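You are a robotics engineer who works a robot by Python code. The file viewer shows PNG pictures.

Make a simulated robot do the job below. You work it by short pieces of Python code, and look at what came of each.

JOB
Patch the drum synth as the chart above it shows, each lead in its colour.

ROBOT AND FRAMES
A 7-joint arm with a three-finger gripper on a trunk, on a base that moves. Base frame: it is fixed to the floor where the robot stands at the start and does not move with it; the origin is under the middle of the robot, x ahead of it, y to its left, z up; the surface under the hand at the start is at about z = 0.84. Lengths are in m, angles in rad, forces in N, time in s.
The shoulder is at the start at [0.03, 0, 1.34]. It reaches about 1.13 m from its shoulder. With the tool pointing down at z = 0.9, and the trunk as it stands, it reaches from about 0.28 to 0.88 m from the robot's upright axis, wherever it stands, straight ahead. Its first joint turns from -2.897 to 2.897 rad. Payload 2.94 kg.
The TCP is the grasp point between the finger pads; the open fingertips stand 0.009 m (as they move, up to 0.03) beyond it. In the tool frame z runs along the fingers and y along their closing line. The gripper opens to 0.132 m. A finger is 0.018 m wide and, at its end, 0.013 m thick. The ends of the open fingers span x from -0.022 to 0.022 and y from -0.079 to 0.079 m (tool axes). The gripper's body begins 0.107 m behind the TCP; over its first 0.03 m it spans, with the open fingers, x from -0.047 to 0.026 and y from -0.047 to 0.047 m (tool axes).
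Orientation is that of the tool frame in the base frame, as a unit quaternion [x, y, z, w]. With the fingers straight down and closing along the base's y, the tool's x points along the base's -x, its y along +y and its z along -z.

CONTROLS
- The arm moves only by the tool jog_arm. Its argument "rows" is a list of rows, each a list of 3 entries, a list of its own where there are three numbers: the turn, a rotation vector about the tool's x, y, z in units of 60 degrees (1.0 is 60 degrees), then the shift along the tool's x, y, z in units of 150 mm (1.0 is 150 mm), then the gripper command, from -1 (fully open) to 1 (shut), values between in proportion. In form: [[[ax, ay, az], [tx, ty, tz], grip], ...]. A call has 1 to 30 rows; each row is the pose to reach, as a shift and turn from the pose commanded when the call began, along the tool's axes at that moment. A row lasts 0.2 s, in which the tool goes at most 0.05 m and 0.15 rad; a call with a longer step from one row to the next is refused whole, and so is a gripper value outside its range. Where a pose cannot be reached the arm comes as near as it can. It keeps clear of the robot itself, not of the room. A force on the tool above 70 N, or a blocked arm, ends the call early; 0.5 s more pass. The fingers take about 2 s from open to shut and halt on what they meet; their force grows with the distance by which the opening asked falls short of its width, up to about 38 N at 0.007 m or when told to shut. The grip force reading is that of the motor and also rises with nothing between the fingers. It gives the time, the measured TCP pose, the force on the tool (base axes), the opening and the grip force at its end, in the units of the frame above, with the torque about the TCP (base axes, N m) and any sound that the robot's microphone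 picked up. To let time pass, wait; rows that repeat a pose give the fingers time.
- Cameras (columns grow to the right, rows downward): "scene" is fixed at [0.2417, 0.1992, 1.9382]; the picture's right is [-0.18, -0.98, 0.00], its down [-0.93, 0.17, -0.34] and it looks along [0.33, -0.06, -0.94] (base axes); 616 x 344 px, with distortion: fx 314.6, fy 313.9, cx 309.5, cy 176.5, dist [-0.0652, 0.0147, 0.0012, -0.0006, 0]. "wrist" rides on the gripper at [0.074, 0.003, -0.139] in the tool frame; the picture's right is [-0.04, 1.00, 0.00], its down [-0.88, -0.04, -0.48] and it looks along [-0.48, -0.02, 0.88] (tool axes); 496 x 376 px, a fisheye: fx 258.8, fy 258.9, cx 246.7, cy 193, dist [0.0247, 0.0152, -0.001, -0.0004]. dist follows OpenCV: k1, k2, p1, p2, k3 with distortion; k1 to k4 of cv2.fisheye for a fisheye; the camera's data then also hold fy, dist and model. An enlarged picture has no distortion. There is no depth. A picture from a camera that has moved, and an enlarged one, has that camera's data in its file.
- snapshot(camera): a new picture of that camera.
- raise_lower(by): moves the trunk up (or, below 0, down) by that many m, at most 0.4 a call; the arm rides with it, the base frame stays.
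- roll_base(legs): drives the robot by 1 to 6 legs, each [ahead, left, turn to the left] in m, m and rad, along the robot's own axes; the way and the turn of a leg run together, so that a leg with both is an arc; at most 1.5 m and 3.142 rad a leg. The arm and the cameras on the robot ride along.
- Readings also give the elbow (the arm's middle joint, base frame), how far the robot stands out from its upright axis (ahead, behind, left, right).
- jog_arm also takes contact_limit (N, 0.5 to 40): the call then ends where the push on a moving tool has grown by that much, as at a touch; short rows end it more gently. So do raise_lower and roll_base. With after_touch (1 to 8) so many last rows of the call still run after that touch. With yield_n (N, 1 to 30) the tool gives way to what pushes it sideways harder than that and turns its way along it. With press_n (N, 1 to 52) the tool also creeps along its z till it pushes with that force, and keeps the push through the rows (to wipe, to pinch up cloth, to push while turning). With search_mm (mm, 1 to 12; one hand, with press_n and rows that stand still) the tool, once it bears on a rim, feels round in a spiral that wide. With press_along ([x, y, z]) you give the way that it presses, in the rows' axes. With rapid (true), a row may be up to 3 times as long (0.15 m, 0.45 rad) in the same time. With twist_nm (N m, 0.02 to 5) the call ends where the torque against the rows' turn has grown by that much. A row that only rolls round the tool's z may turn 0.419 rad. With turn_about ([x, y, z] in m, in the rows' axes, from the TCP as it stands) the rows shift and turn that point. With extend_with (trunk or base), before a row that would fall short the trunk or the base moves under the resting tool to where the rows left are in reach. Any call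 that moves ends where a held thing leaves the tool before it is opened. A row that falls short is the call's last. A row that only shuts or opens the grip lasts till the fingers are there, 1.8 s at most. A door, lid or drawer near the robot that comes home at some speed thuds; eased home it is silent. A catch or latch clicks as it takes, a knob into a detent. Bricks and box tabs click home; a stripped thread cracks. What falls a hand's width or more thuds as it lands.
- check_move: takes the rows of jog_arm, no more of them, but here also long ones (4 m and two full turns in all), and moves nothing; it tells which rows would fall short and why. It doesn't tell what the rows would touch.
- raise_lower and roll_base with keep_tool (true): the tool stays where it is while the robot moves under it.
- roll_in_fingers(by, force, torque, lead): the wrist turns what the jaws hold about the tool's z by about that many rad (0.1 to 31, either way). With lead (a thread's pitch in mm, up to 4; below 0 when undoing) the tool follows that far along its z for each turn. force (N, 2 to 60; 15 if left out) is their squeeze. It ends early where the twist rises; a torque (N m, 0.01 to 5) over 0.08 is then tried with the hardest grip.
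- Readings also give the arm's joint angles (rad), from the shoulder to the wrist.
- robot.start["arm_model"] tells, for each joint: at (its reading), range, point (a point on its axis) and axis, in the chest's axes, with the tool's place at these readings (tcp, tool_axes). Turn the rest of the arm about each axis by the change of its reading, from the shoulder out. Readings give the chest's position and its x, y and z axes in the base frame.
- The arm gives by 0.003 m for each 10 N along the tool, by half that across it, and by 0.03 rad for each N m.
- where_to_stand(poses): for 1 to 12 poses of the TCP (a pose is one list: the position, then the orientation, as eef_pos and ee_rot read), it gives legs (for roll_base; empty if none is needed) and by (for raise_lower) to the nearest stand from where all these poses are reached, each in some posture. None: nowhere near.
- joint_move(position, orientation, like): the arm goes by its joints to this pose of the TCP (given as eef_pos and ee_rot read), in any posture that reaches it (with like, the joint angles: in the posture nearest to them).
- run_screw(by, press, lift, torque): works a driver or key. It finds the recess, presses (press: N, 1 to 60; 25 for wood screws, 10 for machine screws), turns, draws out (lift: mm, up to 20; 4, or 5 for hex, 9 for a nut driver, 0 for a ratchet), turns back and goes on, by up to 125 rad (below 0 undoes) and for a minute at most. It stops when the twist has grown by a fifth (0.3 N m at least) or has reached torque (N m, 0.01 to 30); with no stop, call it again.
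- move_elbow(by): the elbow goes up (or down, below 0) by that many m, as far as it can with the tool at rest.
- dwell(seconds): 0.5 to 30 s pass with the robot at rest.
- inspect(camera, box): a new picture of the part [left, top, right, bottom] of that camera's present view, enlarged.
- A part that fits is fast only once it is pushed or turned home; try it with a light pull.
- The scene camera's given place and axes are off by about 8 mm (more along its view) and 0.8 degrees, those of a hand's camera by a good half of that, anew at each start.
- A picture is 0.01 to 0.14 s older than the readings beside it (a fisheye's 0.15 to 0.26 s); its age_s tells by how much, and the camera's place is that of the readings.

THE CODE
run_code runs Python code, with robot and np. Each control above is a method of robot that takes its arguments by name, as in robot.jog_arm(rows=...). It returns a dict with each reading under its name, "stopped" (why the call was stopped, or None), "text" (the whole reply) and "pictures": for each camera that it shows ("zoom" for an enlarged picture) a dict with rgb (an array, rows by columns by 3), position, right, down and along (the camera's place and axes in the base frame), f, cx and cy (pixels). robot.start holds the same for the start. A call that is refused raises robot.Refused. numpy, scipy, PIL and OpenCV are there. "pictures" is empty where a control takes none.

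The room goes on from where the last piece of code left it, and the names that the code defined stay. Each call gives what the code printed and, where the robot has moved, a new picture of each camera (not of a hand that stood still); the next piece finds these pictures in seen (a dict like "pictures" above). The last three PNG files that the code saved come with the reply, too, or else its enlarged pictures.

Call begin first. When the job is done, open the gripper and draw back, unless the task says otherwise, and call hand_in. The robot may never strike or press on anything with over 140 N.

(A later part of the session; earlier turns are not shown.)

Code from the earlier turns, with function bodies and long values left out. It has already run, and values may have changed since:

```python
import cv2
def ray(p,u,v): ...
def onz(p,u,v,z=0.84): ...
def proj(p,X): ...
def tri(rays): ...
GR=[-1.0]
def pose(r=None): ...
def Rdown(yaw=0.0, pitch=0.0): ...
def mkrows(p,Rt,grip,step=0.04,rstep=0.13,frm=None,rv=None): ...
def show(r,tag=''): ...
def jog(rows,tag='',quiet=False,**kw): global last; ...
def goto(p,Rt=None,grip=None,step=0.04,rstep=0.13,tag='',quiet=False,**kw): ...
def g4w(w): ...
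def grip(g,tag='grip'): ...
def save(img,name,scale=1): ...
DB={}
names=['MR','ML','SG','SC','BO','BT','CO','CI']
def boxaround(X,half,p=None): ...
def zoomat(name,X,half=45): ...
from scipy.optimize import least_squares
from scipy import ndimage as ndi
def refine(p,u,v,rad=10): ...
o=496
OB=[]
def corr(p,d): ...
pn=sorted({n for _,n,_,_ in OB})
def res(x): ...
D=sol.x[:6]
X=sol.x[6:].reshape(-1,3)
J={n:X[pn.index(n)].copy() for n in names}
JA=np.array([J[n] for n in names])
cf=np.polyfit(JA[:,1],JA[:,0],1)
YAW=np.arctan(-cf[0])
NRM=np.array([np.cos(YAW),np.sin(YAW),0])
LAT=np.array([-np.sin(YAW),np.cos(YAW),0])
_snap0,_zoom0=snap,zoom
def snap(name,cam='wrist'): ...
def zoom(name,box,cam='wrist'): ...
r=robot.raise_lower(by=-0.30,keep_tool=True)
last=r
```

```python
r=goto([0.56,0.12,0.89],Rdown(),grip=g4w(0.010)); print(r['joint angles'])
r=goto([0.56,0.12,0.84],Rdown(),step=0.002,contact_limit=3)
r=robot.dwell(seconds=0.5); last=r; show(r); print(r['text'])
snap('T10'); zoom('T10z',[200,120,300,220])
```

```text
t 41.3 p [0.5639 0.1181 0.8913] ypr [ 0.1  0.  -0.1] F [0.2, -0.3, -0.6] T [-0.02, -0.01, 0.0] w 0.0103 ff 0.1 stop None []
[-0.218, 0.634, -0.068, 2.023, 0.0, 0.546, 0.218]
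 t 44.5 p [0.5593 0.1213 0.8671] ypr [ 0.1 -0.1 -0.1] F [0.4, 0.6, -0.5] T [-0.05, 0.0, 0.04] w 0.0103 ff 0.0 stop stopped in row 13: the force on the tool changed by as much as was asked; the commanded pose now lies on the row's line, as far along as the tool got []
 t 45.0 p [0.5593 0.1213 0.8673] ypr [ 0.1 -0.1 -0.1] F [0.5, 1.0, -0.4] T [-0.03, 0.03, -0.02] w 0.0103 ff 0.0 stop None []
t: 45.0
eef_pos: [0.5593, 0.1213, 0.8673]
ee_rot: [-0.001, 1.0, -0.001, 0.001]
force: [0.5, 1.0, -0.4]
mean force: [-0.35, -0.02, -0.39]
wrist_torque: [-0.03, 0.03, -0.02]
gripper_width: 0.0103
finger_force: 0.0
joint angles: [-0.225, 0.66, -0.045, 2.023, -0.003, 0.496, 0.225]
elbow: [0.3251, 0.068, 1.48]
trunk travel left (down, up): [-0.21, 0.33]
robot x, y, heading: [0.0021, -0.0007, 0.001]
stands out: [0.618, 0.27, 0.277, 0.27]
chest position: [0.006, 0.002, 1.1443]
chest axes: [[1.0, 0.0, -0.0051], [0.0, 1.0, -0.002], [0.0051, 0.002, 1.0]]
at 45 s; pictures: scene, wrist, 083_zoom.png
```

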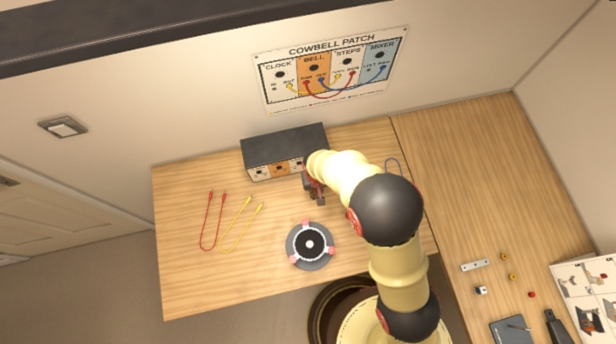

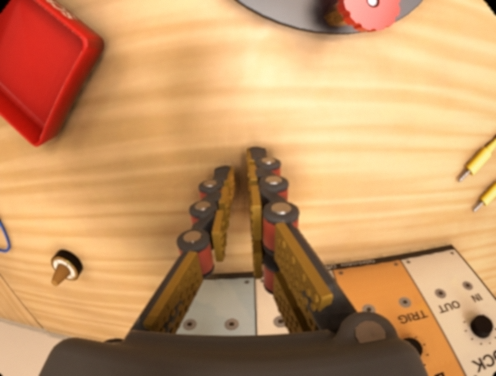

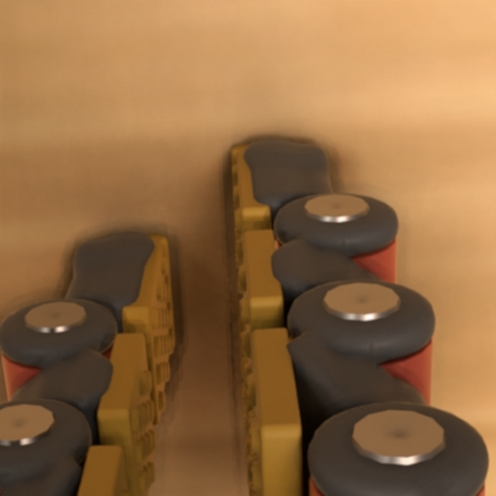

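```python
def settle(s=0.5,pr=False,tag=''):
    global last
    last=robot.dwell(seconds=s)
    if pr: show(last,tag)
    return last
def mf(r=None):
    r=r or last
    return np.array(r.get('mean force',r['force']),float)
def rel(dp,grip=None,n=1,hold=2,tag='',quiet=True,dR=None,**kw):
    # base-frame shift (and base-frame rotation dR) from the commanded pose
    g=GR[0] if grip is None else grip
    R0=pose()[1]; d=R0.inv().apply(dp); rv=np.zeros(3) if dR is None else R0.inv().apply(dR)
    rows=[[list(rv*i/n/np.radians(60)),list(d*i/n/0.15),float(g)] for i in range(1,n+1)]
    rows+= [rows[-1]]*hold
    return jog(rows,tag,quiet,**kw)
for i in range(4):
    rel([0,0,-0.0005],hold=3); print(last['eef_pos'],mf())
rel([0,0,0.008],hold=2)
grip(g4w(0.024)); settle()
rel([0,0,-0.004],n=2); print(last['eef_pos'],mf())
for i in range(10):
    rel([0,0,-0.0005],hold=3); print(last['eef_pos'],mf())
    if mf()[2]>3: break
rel([0,0,0.03],hold=2)
```

```text
[0.5593, 0.1209, 0.8678] [ 0.37 -0.5   1.66]
[0.5591, 0.1207, 0.8678] [0.67 1.41 3.94]
[0.5591, 0.1207, 0.8678] [0.57 2.43 4.26]
[0.5591, 0.1207, 0.8678] [0.52 2.53 4.39]
grip t 50.3 p [0.5577 0.1207 0.873 ] ypr [ 0.1 -0.2 -0.2] F [-0.4, -0.2, -0.1] T [0.02, -0.01, -0.05] w 0.024 ff 0.0 stop None []
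[0.5591, 0.122, 0.8711] [-0.19 -0.39  0.1 ]
[0.56, 0.1223, 0.8691] [0.11 0.01 1.34]
[0.56, 0.1223, 0.8691] [ 0.44 -0.37  1.88]
[0.56, 0.1223, 0.8691] [ 0.64 -0.39  4.24]
at 55 s; pictures: scene, wrist
```

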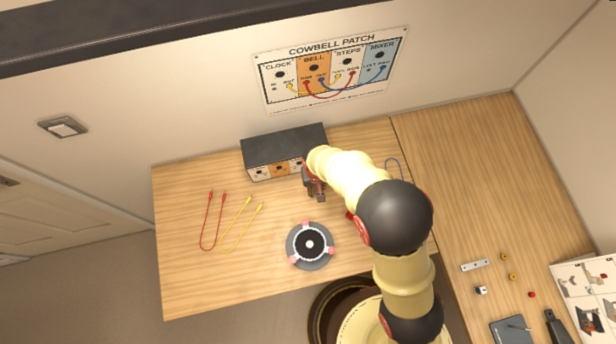

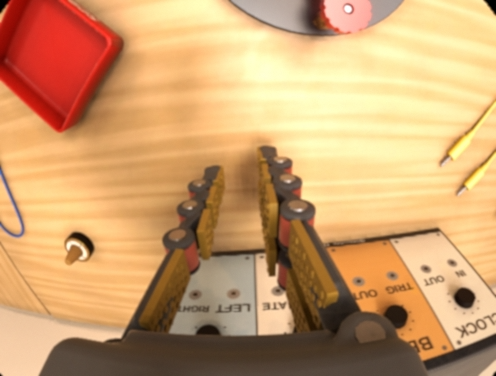

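```python
goto([0.55,0.20,0.97],Rdown(),grip=g4w(0.09),quiet=True)
goto([0.57,0.34,0.92],Rdown(np.radians(-30))); settle(1.0,True)
P=np.array([[0.568,0.308,0.845],[0.53,0.34,0.845],[0.60,0.35,0.845],[0.56,0.38,0.845]])
snap('Y0'); zoomat('Y0z',P)
goto([0.50,0.30,0.94],Rdown(np.radians(20))); settle(1.0,True)
snap('Y1'); zoomat('Y1z',P)
save(DB['Y0z']['rgb'],'a.png',2);save(DB['Y1z']['rgb'],'b.png',2)
```

```text
t 57.9 p [0.569  0.3413 0.9185] ypr [-30.   -0.1  -0.3] F [-0.2, -0.1, -0.5] T [0.01, 0.01, -0.01] w 0.0898 ff 0.1 stop None []
 t 58.9 p [0.5684 0.3403 0.9181] ypr [-29.9  -0.   -0.1] F [-0.6, -0.4, 0.1] T [0.01, 0.01, 0.02] w 0.0898 ff 0.0 stop None []
 t 60.7 p [0.4999 0.2995 0.9411] ypr [20.1  0.1  0.4] F [0.7, 0.0, 0.7] T [0.01, 0.01, 0.01] w 0.0898 ff 0.0 stop None []
 t 61.7 p [0.4999 0.2995 0.941 ] ypr [20.   0.1  0.2] F [-0.5, -0.2, 0.3] T [0.0, 0.01, -0.01] w 0.0898 ff 0.0 stop None []
at 62 s; pictures: scene, wrist, a.png, b.png
```

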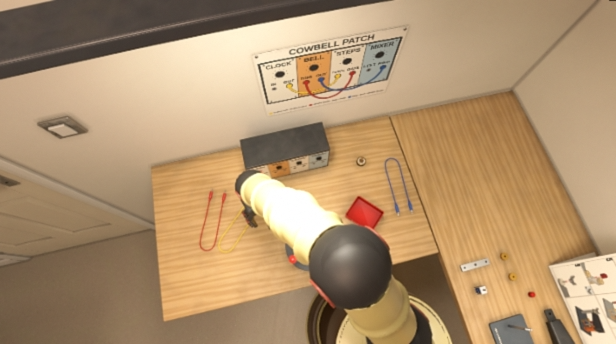

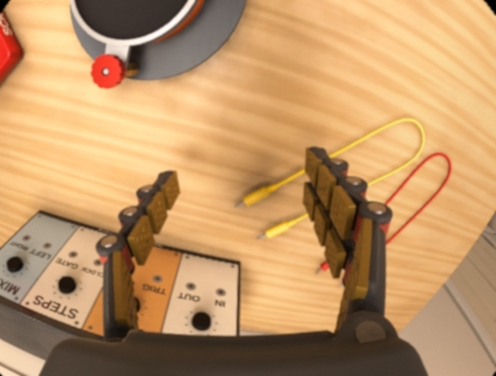

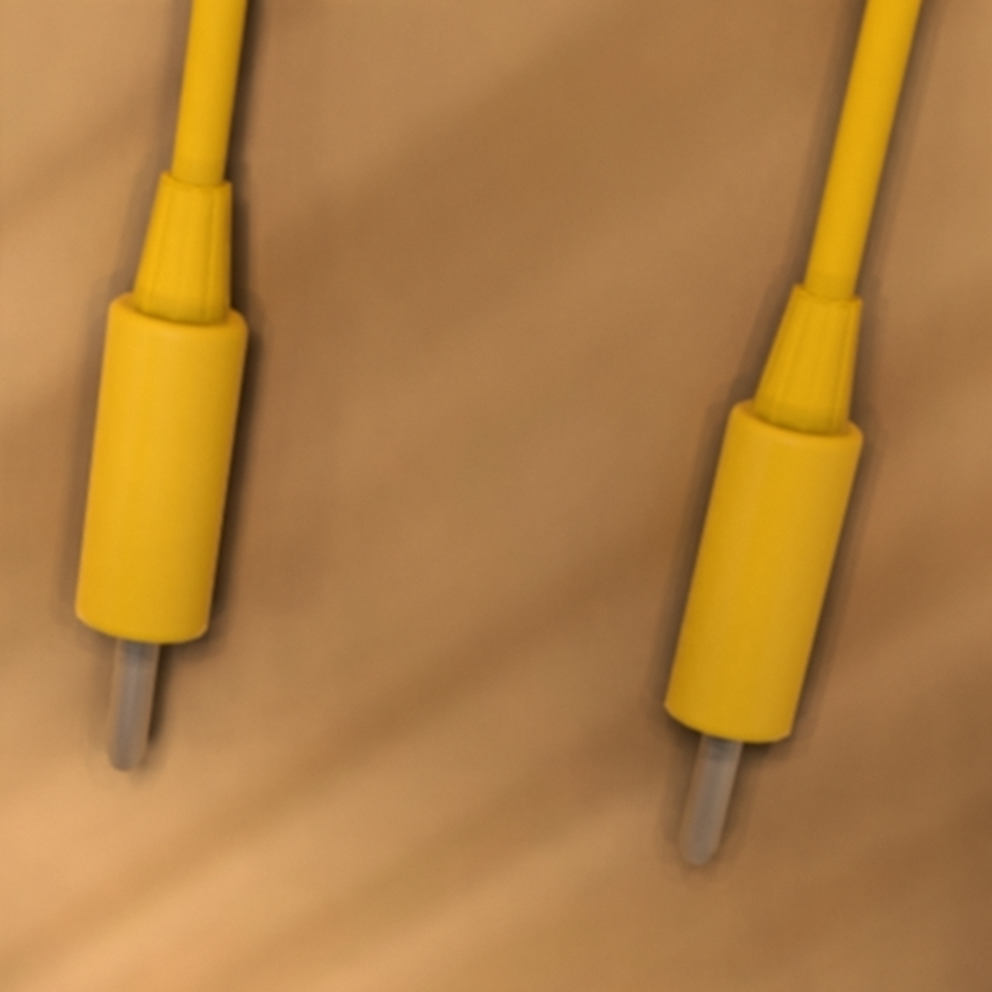

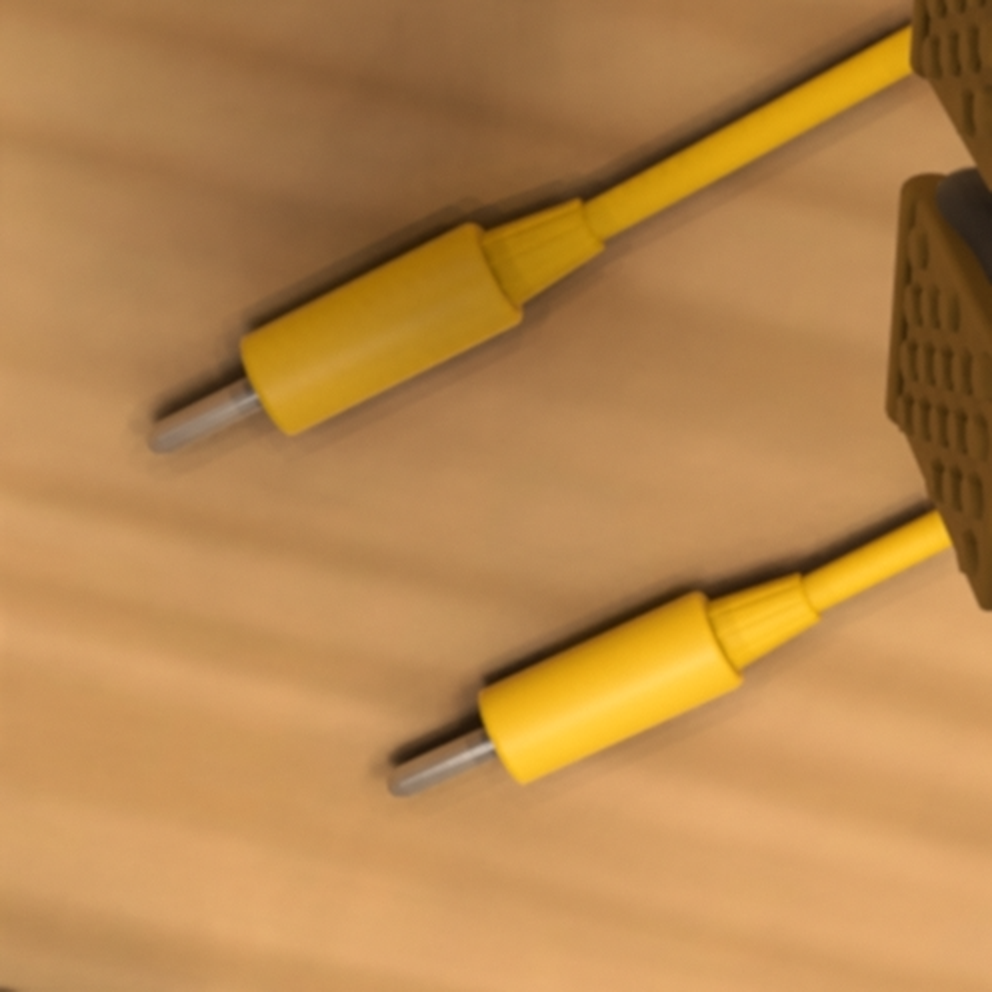

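```python
def T2(a,b,ka='Y0z',kb='Y1z'):
    return tri([ray(DB[ka],(a[0]-.5)/2,(a[1]-.5)/2),ray(DB[kb],(b[0]-.5)/2,(b[1]-.5)/2)])
for nm,pts in dict(Ya=[((125,766),(153,444)),((142,617),(267,386)),((178,310),(499,268)),((197,178),(594,220))],Yb=[((696,860),(392,786)),((729,722),(503,737)),((797,418),(724,635)),((827,292),(811,593))]).items():
    Q=[T2(*p) for p in pts]
    for q in Q: print(nm,q[0],np.round(q[1][0]*1000,2))
    Q=np.array([q[0] for q in Q]); print(np.linalg.norm(np.diff(Q,axis=0),axis=1), np.degrees(np.arctan2(*(Q[0]-Q[3])[[1,0]])))
p=DB['Y0z']; dist=(Q[1]-p['position'])@p['along']
print('barrel dia',128/2/p['f']*dist,'pin',42/2/p['f']*dist,'cable',55/2/p['f']*dist)
```

```text
Ya [0.5641 0.3084 0.8524] 0.39
Ya [0.5543 0.317  0.8525] 0.57
Ya [0.5353 0.3339 0.8528] 0.5
Ya [0.528  0.3407 0.8524] 0.49
[0.0131 0.0254 0.01  ] -41.80125422600411
Yb [0.5974 0.3445 0.8513] 0.31
Yb [0.5875 0.3533 0.8518] 0.22
Yb [0.5681 0.3703 0.8522] 0.47
Yb [0.5609 0.3769 0.8517] 0.53
[0.0132 0.0258 0.0098] -41.58107923952334
barrel dia 0.010663555398720968 pin 0.0034989791152053177 cable 0.004581996460387916
at 62 s; pictures: none, as the robot has not moved
```

```python
for k in list(DB):
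    if k[0] in 'VAB' and k[:1]!='_' and not DB[k].get('cor'): DB[k]=corr(DB[k],D); DB[k]['cor']=True
from scipy.spatial import ConvexHull
def knobfit(items,c0):
    cont=[]
    for k,(u,v) in items:
        g=DB[k]['rgb'].astype(float).mean(2); m=g<62
        lab,_=ndi.label(m); m=ndi.binary_fill_holes(lab==lab[v,u])
        c=cv2.findContours(m.astype(np.uint8),cv2.RETR_EXTERNAL,cv2.CHAIN_APPROX_NONE)[0][0][:,0].astype(float)
        cont.append((k,c))
    th=np.linspace(0,2*np.pi,90,endpoint=False); dirs=np.stack([np.cos(th),np.sin(th)],1)[::3]
    def f(x):
        c=c0+LAT*x[0]+np.array([0,0,x[1]])
        ring=np.cos(th)[:,None]*LAT+np.sin(th)[:,None]*np.array([0,0,1.])
        Pt=np.vstack([c+ring*x[2]-NRM*x[5],c+ring*x[3]-NRM*x[4]])
        return np.concatenate([(proj(DB[k],Pt)@dirs.T).max(0)-(cc@dirs.T).max(0)-.5 for k,cc in cont])
    s=least_squares(f,[0,0.037,0.01,0.01,0.008,0.0],x_scale=0.001)
    return s.x,np.sqrt(np.mean(s.fun**2))
print(knobfit([('V3a',(316,367)),('V4a',(402,447)),('V1a',(408,415)),('V2a',(380,366)),('V0a',(345,408)),('V5a',(382,413))],(J['SG']+J['SC'])/2))
print(knobfit([('V4b',(672-o,372)),('V0b',(597-o,428)),('V2b',(646-o,370)),('V5b',(624-o,425))],(J['BO']+J['BT'])/2))
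# finger geometry in tool frame
p=DB['T10z'];p0,R0=p['tcp']
for nm,(u,v) in dict(rearfinger_tip=(233,147),thumb_tip=(167,237)).items():
    o_,d_=ray(p,u,v); o_=R0.inv().apply(o_-p0); d_=R0.inv().apply(d_)
    print(nm,[o_+d_*(z-o_[2])/d_[2] for z in (0.019,0.0215,0.025)])
```

```text
(array([ 0.0002,  0.0427,  0.0099,  0.0092,  0.0048, -0.0009]), np.float64(1.7518429440179244))
(array([ 0.0001,  0.0422,  0.0103,  0.0093,  0.0048, -0.0011]), np.float64(1.9046275439454392))
rearfinger_tip [array([0.0219, 0.0009, 0.019 ]), array([0.0211, 0.0009, 0.0215]), array([0.0199, 0.0008, 0.025 ])]
thumb_tip [array([ 0.0091, -0.0088,  0.019 ]), array([ 0.0081, -0.009 ,  0.0215]), array([ 0.0067, -0.0093,  0.025 ])]
at 62 s; pictures: none, as the robot has not moved
```

```python
P=np.array([[0.564,0.308,0.852],[0.528,0.341,0.852],[0.597,0.345,0.852],[0.561,0.377,0.852]])
for i,(yaw,p) in enumerate([(48,[0.55,0.33,0.95]),(138,[0.55,0.35,0.94]),(-42,[0.55,0.35,1.0]),(-125,[0.555,0.35,0.94])],2):
    if yaw==-42: goto([0.55,0.35,0.98],Rdown(np.radians(48)),quiet=True)
    goto(p,Rdown(np.radians(yaw)),quiet=True); settle(1.0,True)
    snap('Y%d'%i); zoomat('Y%dz'%i,P,half=30)
save(np.hstack([DB['Y2z']['rgb'],DB['Y3z']['rgb']]),'a.png',2);save(np.hstack([DB['Y4z']['rgb'],DB['Y5z']['rgb']]),'b.png',2)
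```

```text
t 63.8 p [0.5505 0.3285 0.9514] ypr [47.9  0.2 -0.2] F [0.8, -0.2, 0.1] T [0.02, 0.01, 0.02] w 0.0898 ff 0.0 stop None []
 t 67.9 p [0.5482 0.3509 0.9394] ypr [137.8   0.3  -0.2] F [-0.3, -0.7, 0.4] T [-0.02, -0.01, -0.01] w 0.0898 ff 0.1 stop None []
 t 75.1 p [0.5493 0.3493 0.9997] ypr [-41.7  -0.4  -0.2] F [0.4, 0.0, -0.4] T [-0.01, -0.01, 0.03] w 0.0898 ff 0.0 stop None []
 t 78.9 p [0.5554 0.3499 0.9373] ypr [-124.8   -0.1   -0.1] F [0.1, 0.7, -0.1] T [0.0, 0.0, -0.01] w 0.0898 ff 0.1 stop None []
at 79 s; pictures: scene, wrist, a.png, b.png
```

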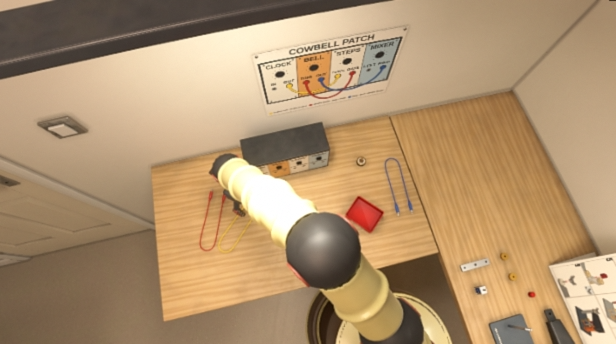

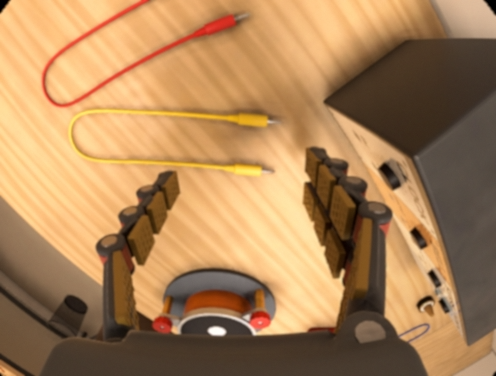

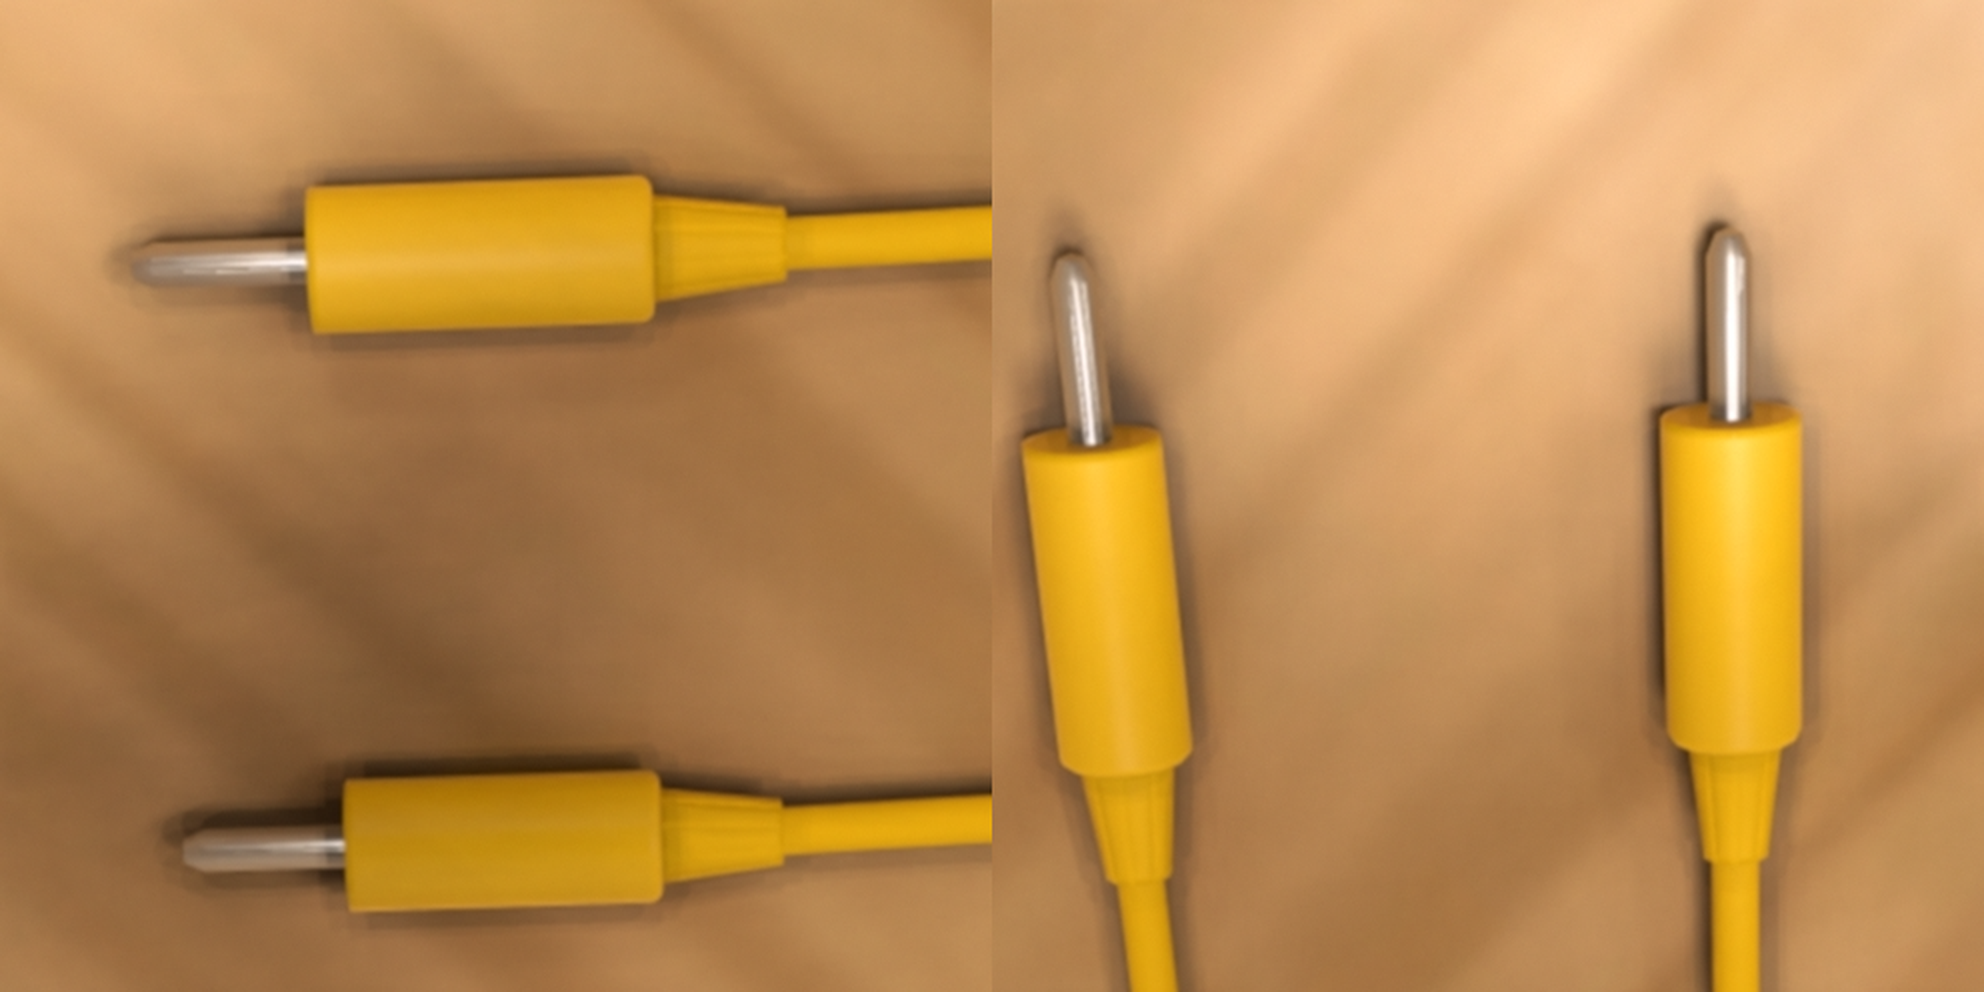

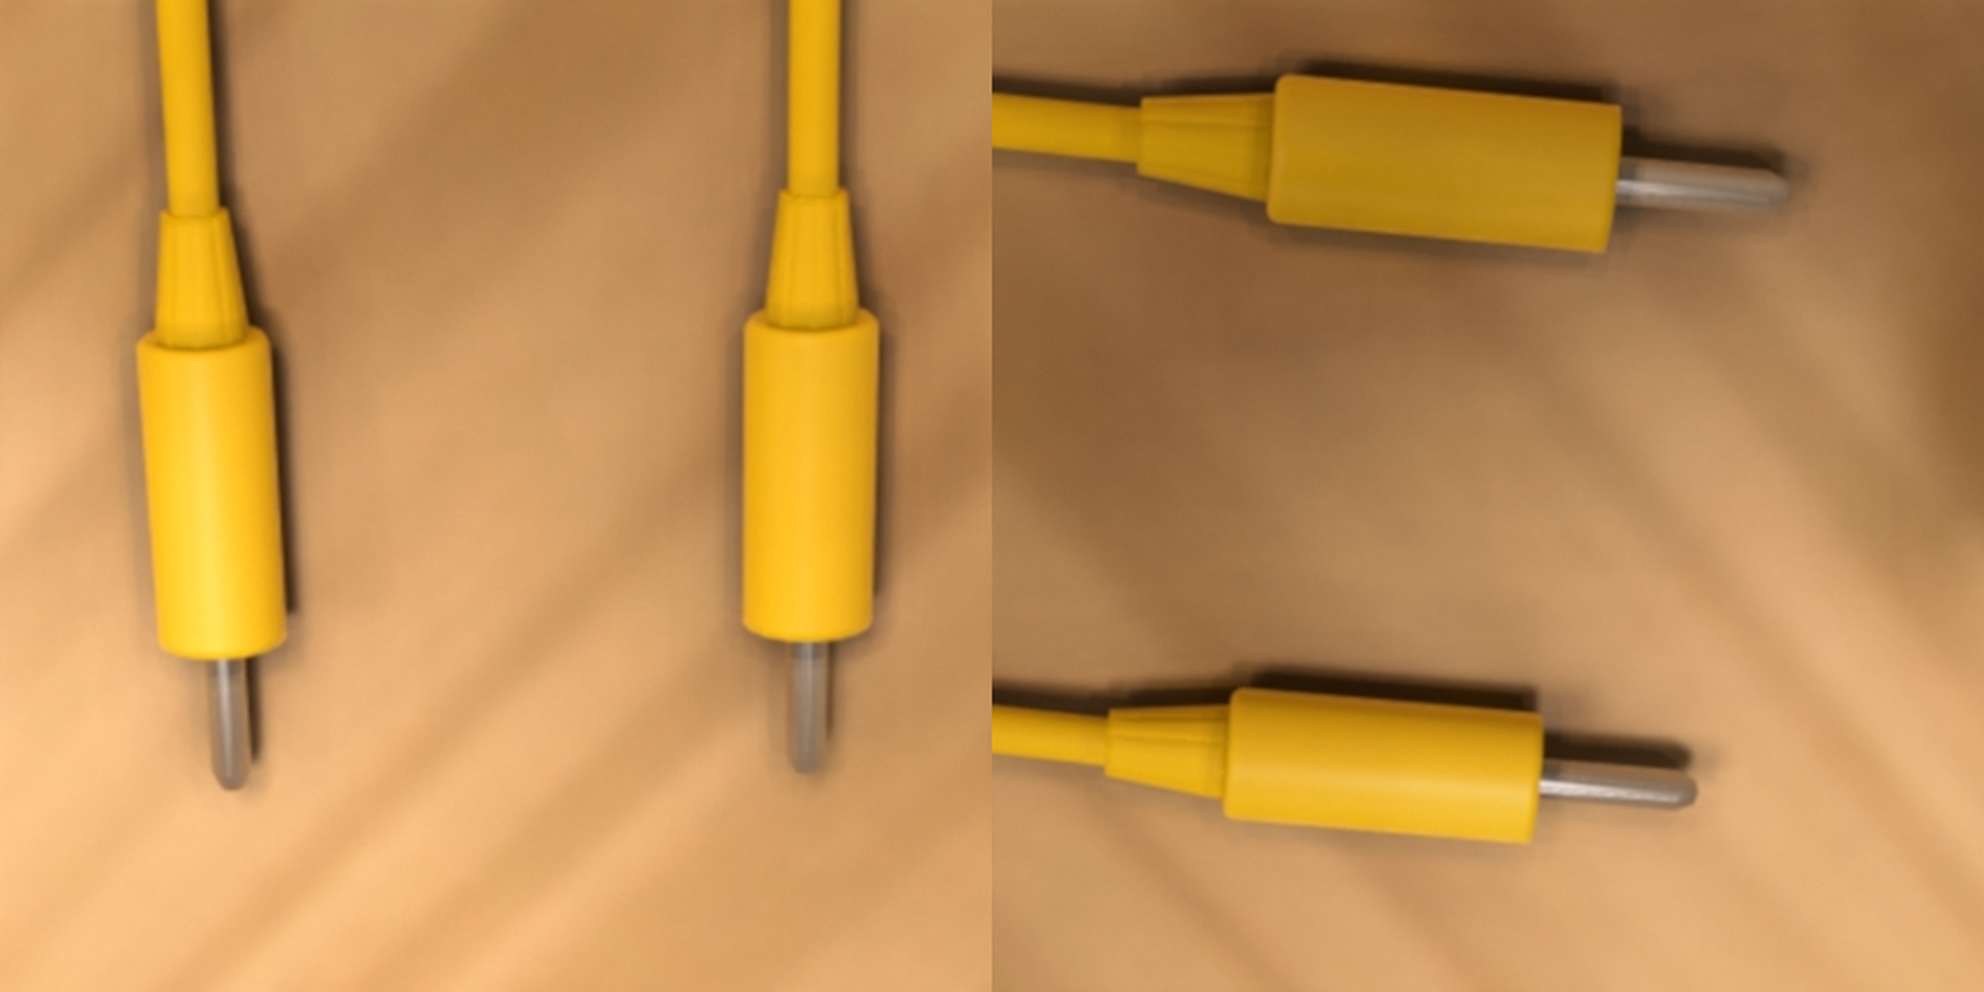

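```python
w=992
YO={'Y0z':[[(125,766),(142,617),(178,310),(197,178)],[(696,860),(729,722),(797,418),(827,292)]],
'Y1z':[[(153,444),(267,386),(499,268),(594,220)],[(392,786),(503,737),(724,635),(811,593)]],
'Y2z':[[(132,266),(310,260),(652,248),(786,243)],[(183,851),(346,846),(661,836),(783,831)]],
'Y3z':[[(1727-w,228),(1731-w,416),(1735-w,736),(1736-w,855)],[(1071-w,254),(1092-w,440),(1126-w,757),(1141-w,876)]],
'Y4z':[[(231,787),(223,638),(204,339),(194,214)],[(806,770),(807,621),(812,320),(815,193)]],
'Y5z':[[(1697-w,791),(1536-w,778),(1227-w,753),(1108-w,743)],[(1788-w,188),(1614-w,179),(1272-w,147),(1140-w,136)]]}
OB2=list(OB)
for k,v in YO.items():
    for a,pl in zip('ab',v):
        for i,(u,vv) in enumerate(pl): OB2.append((k,'Y%s%d'%(a,i),(u-.5)/2,(vv-.5)/2))
pn=sorted({n for _,n,_,_ in OB2}); keys=sorted({o_[0] for o_ in OB2}); vk=sorted({k[:-1] for k in keys})
X0=np.array([tri([ray(DB[k],u,v) for k,m,u,v in OB2 if m==n])[0] for n in pn])
def res(x):
    d=x[:6];E=x[6:6+3*len(vk)].reshape(-1,3);X=x[6+3*len(vk):].reshape(-1,3);out=[]
    C={k:corr(DB[k],d) for k in keys}
    for k,n,u,v in OB2:
        o_,dd=ray(C[k],u,v); e=X[pn.index(n)]-o_-E[vk.index(k[:-1])]; e=e-dd*(e@dd); out+=list(e/0.00015)
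    return np.r_[out,E.ravel()/0.0005,(D+d)[:3]/0.004,(D+d)[3:]/0.008]
sol=least_squares(res,np.r_[np.zeros(6+3*len(vk)),X0.ravel()],x_scale=0.001)
d=sol.x[:6];E=sol.x[6:6+3*len(vk)].reshape(-1,3);X=sol.x[6+3*len(vk):].reshape(-1,3)
cov=np.linalg.inv(sol.jac.T@sol.jac)
print('d',d,'sd',np.sqrt(np.diag(cov))[:6],'rms',np.sqrt(np.mean(sol.fun[:3*len(OB2)]**2))*0.15)
for k,e in zip(vk,E): print(k,(e*1000).round(2))
for n in pn: print(n,X[pn.index(n)])
```

```text
d [ 0.0035 -0.0013 -0.0008 -0.0026 -0.0032  0.0049] sd [0.0004 0.0006 0.0009 0.0009 0.0013 0.0019] rms 0.06728357901665818
A [-0.23  0.17 -0.27]
B [ 1.44  0.38 -0.38]
V0 [0.19 0.05 0.67]
V1 [ 0.15 -0.39 -0.03]
V2 [-0.55 -0.46 -0.04]
V3 [-0.95  0.23 -0.78]
V4 [0.17 0.03 1.  ]
V5 [-0.23 -0.01 -0.16]
Y0 [ 0.48  0.26 -0.37]
Y1 [0.74 0.53 0.67]
Y2 [-1.06  0.31 -0.37]
Y3 [ 0.84 -1.02 -0.32]
Y4 [-0.21 -0.3   0.5 ]
Y5 [-0.8   0.22 -0.1 ]
BO [0.6487 0.2168 0.8998]
BT [0.647  0.2497 0.8997]
CI [0.6437 0.3198 0.8994]
CO [0.6453 0.2867 0.8996]
ML [0.6545 0.1099 0.8997]
MR [0.6563 0.0769 0.8997]
SC [0.6509 0.1798 0.8997]
SG [0.6526 0.1469 0.8997]
Ya0 [0.5654 0.3111 0.8504]
Ya1 [0.5554 0.3202 0.8506]
Ya2 [0.5365 0.3373 0.8506]
Ya3 [0.529  0.3441 0.8505]
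Yb0 [0.5988 0.3476 0.85  ]
Yb1 [0.5887 0.3565 0.8508]
Yb2 [0.5697 0.3738 0.8505]
Yb3 [0.5622 0.3805 0.8504]
s0 [0.6573 0.0653 0.8561]
s1 [0.6543 0.1213 0.8562]
s2 [0.6535 0.1353 0.8561]
s3 [0.6505 0.1912 0.8562]
s4 [0.6499 0.2052 0.8561]
s5 [0.647  0.2611 0.8561]
s6 [0.6462 0.275  0.8561]
s7 [0.6434 0.3311 0.8558]
at 79 s; pictures: none, as the robot has not moved
```

```python
D=D+d
J={n:X[pn.index(n)].copy() for n in names}; JA=np.array([J[n] for n in names])
FE={n:X[pn.index(n)].copy() for n in pn}
cf=np.polyfit(JA[:,1],JA[:,0],1);YAW=np.arctan(-cf[0]);print('yaw',np.degrees(YAW))
NRM=np.array([np.cos(YAW),np.sin(YAW),0]);LAT=np.array([-np.sin(YAW),np.cos(YAW),0])
ZP=0.8505
def fine(p,Rt,grip=None,tol=0.001,n=3,tag='fine',**kw):
    for i in range(n):
        goto(p,Rt,grip,quiet=True,**kw)
        if last['stopped']: break
        settle(0.8)
        q,Rq=pose()
        if np.linalg.norm(q-p)<tol and (Rq.inv()*Rt).magnitude()<0.006: break
    show(last,tag)
def draw(p,pts,scale=2,col=(0,255,0),img=None,rad=4):
    im=cv2.resize(np.ascontiguousarray(p['rgb']).astype(np.uint8),None,fx=scale,fy=scale,interpolation=cv2.INTER_CUBIC) if img is None else img
    for u,v in proj(p,pts):
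        cv2.circle(im,(int(round(u*scale+(scale-1)/2)),int(round(v*scale+(scale-1)/2))),rad,col,1,cv2.LINE_AA)
    return im
def plugpts(front,a): return np.array([front+a*s for s in (0.0136,0,-0.0256,-0.0357)])
a=FE['Ya0']-FE['Ya3'];a[2]=0;a/=np.linalg.norm(a); yawp=np.arctan2(a[1],a[0]); print(np.degrees(yawp))
front=FE['Ya1'].copy()
tcp=front-a*0.028
goto([0.54,0.335,0.95],Rdown(yawp),grip=g4w(0.028),quiet=True)
fine(np.r_[tcp[:2],0.888],Rdown(yawp))
p=zoomat('P0',plugpts(front,a),half=45)
save(draw(p,plugpts(front,a)),'a.png')
```

```text
yaw 2.9927332270606803
-42.25073489086787
fine t 83.3 p [0.5348 0.3381 0.8877] ypr [-42.5   0.1   0.1] F [0.3, 0.6, 0.5] T [-0.04, 0.0, 0.0] w 0.0278 ff 0.0 stop None []
at 83 s; pictures: scene, wrist, a.png
```

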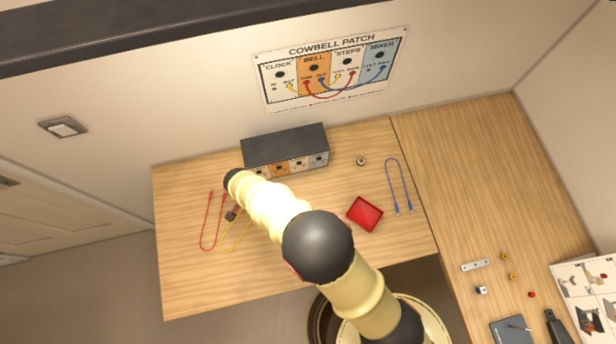

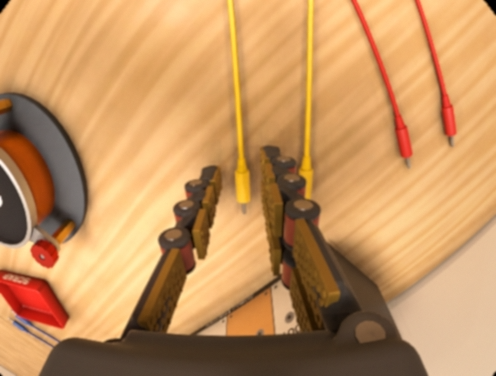

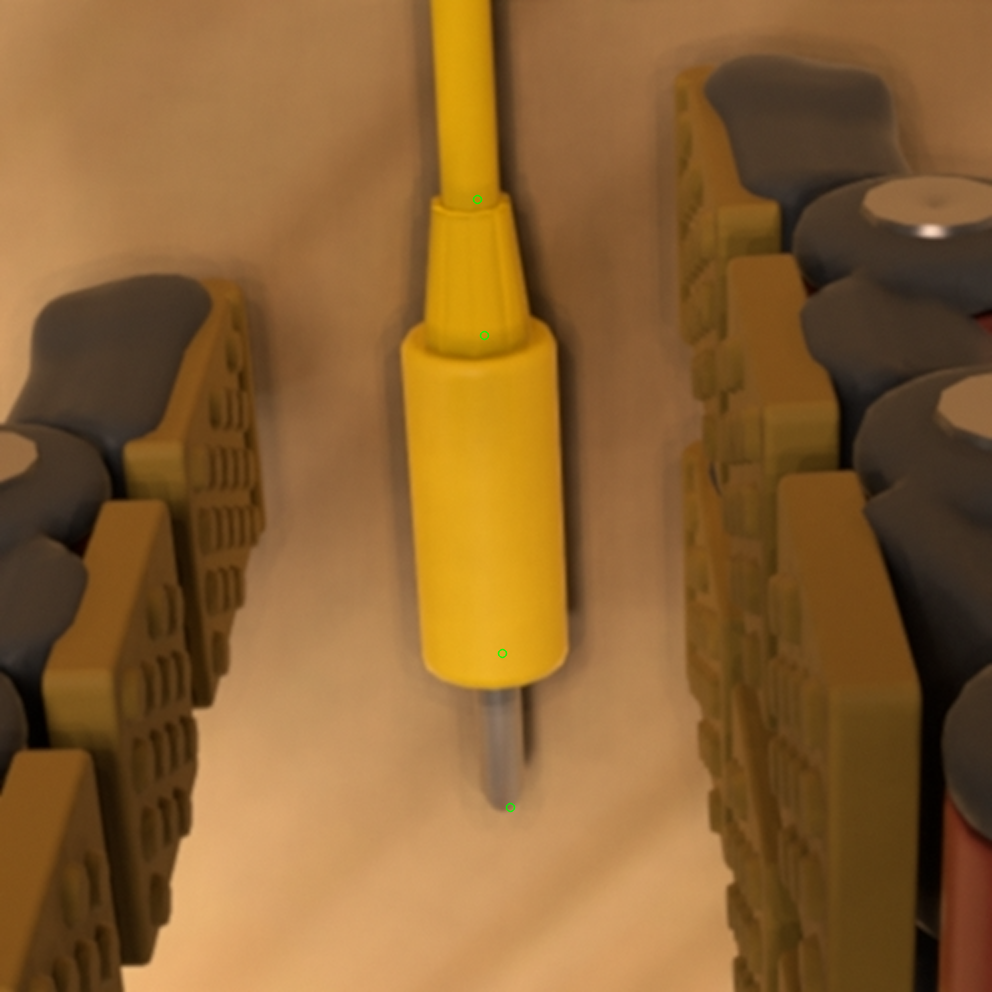

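```python
def touchdown(zend=0.864,lim=2.5):
    z=pose()[0][2]
    if z>0.875: rel([0,0,0.874-z],n=int(np.ceil((z-0.874)/0.004)),hold=0,contact_limit=4); 
    if last['stopped']: return
    z=pose()[0][2]
    rel([0,0,zend-z],n=int(np.ceil((z-zend)/0.001)),hold=0,contact_limit=lim)
touchdown(); settle(0.5,True); print(mf())
def held(name):
    p0,R0=pose()
    Q=p0+R0.apply(np.array([[-0.045,0,0.018],[0.02,0,0.018]]))
    return zoomat(name,Q,half=50)
held('P1'); save(DB['P1']['rgb'],'a.png',2)
```

```text
t 86.1 p [0.5343 0.3393 0.8685] ypr [-42.5   0.1  -0. ] F [0.5, -0.2, 0.8] T [-0.03, 0.01, -0.01] w 0.0278 ff 0.0 stop stopped in row 5: the force on the tool changed by as much as was asked; the commanded pose now lies on the row's line, as far along as the tool got []
 t 86.6 p [0.5343 0.3393 0.8685] ypr [-42.5   0.1  -0. ] F [-0.4, -0.1, 1.8] T [-0.02, 0.0, -0.01] w 0.0278 ff 0.1 stop None []
[ 0.26 -0.33  0.84]
at 87 s; pictures: scene, wrist, a.png
```

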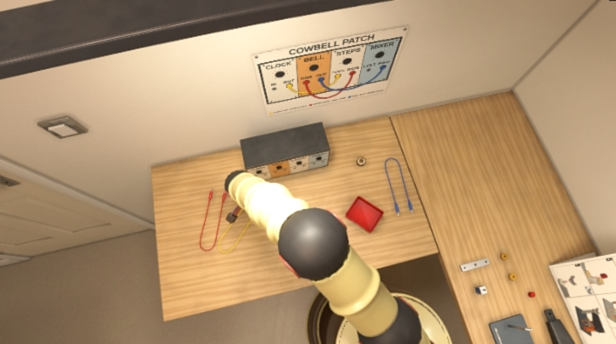

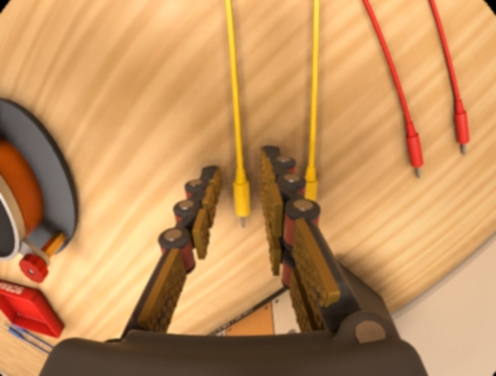

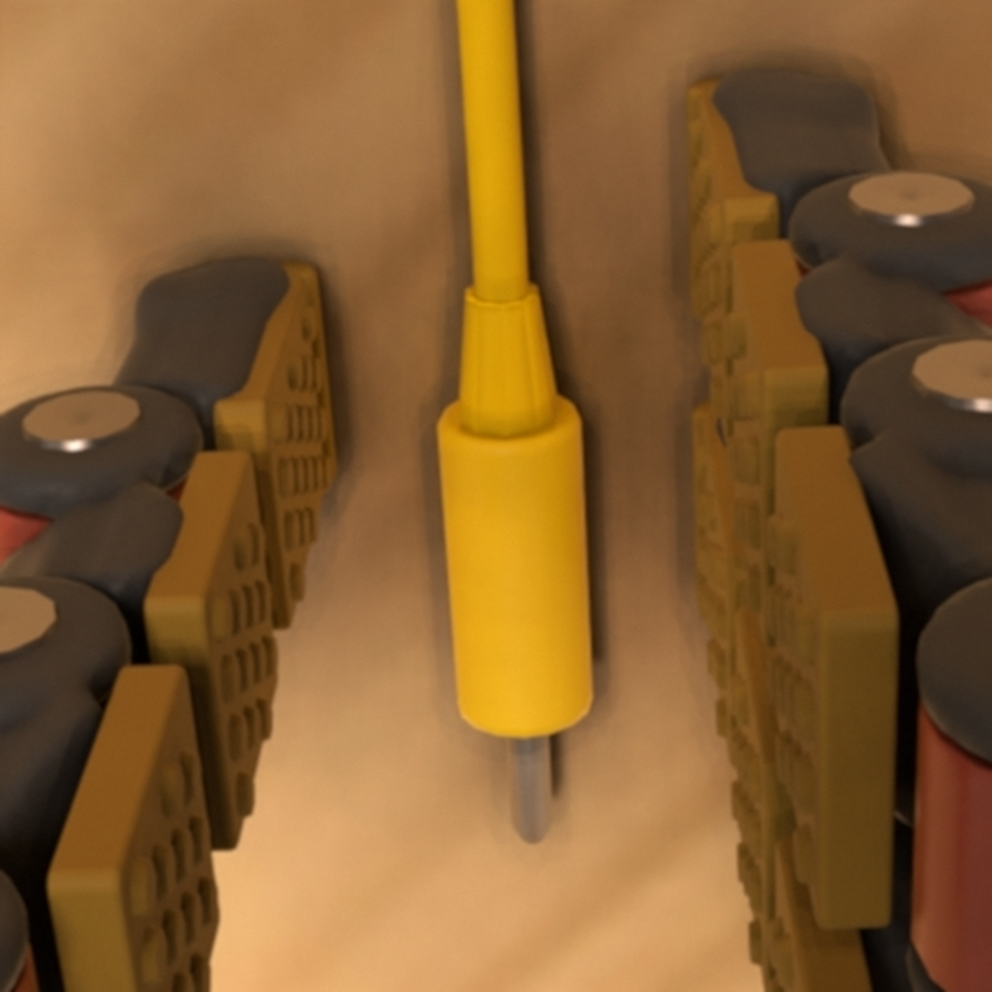

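```python
rel([0,0,0.0007],hold=1)
grip(g4w(0.015)); grip(1.0); settle(0.5,True)
held('P2'); save(DB['P2']['rgb'],'a.png',2)
```

```text
grip t 88.1 p [0.5349 0.3388 0.8695] ypr [-42.5   0.2  -0.1] F [-0.5, -0.8, 0.7] T [0.01, 0.01, -0.02] w 0.015 ff 0.0 stop None []
grip t 89.5 p [0.5347 0.3389 0.8695] ypr [-42.5   0.2  -0.2] F [0.0, 1.1, -0.1] T [0.0, 0.01, 0.01] w 0.0107 ff 38.0 stop None []
 t 90.0 p [0.5347 0.3389 0.8696] ypr [-42.5   0.2  -0.2] F [0.5, 0.2, 0.0] T [0.0, 0.0, 0.02] w 0.0107 ff 38.1 stop None []
at 90 s; pictures: scene, wrist, a.png
```

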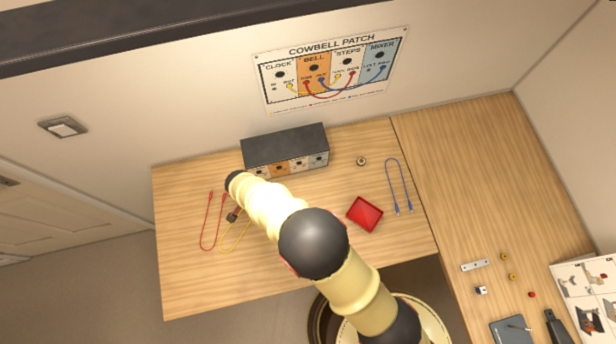

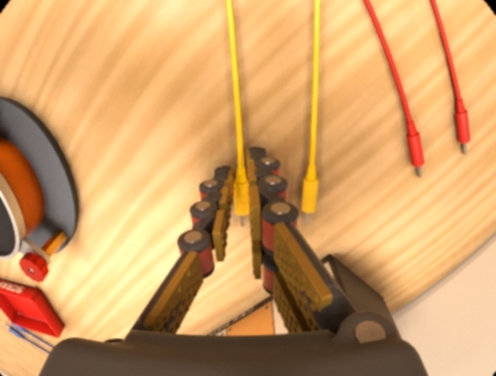

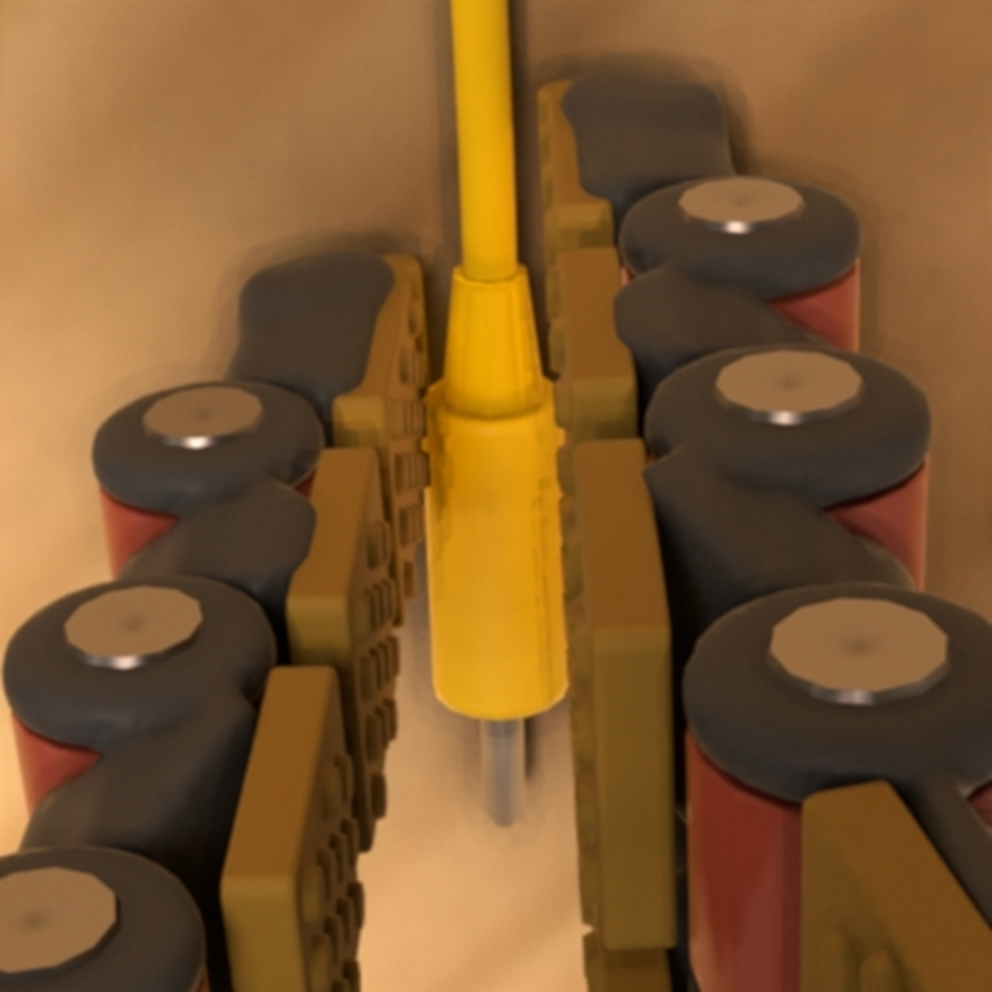

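```python
def px2(u,v): return ((u-.5)/2,(v-.5)/2)
def totool(p,X): return p['tcp'][1].inv().apply(X-p['tcp'][0])
def toolray(p,u,v):
    o_,d_=ray(p,*px2(u,v)); return totool(p,o_),p['tcp'][1].inv().apply(d_)
for uv in [(503,824),(501,682),(490,396),(489,272)]:
    print(totool(DB['P2'],onz(DB['P2'],*px2(*uv),ZP)))
rel([0,0,0.02],n=4,hold=0)
goto([0.545,0.29,0.925],Rdown(np.radians(-25)),step=0.015,rstep=0.06); settle(0.8,True)
held('P3'); save(DB['P3']['rgb'],'a.png',2)
```

```text
[-0.0405 -0.0012  0.019 ]
[-0.0267 -0.0007  0.019 ]
[-0.0015 -0.0003  0.0191]
[0.0084 0.0002 0.0191]
 t 92.8 p [0.5464 0.2896 0.9273] ypr [-25.2   0.    0. ] F [0.6, 0.2, -0.5] T [0.03, 0.0, -0.04] w 0.0107 ff 38.2 stop None []
 t 93.6 p [0.5464 0.2899 0.9271] ypr [-25.2  -0.1  -0.1] F [0.0, -0.4, 0.0] T [0.0, 0.0, 0.01] w 0.0107 ff 37.5 stop None []
at 94 s; pictures: scene, wrist, a.png
```

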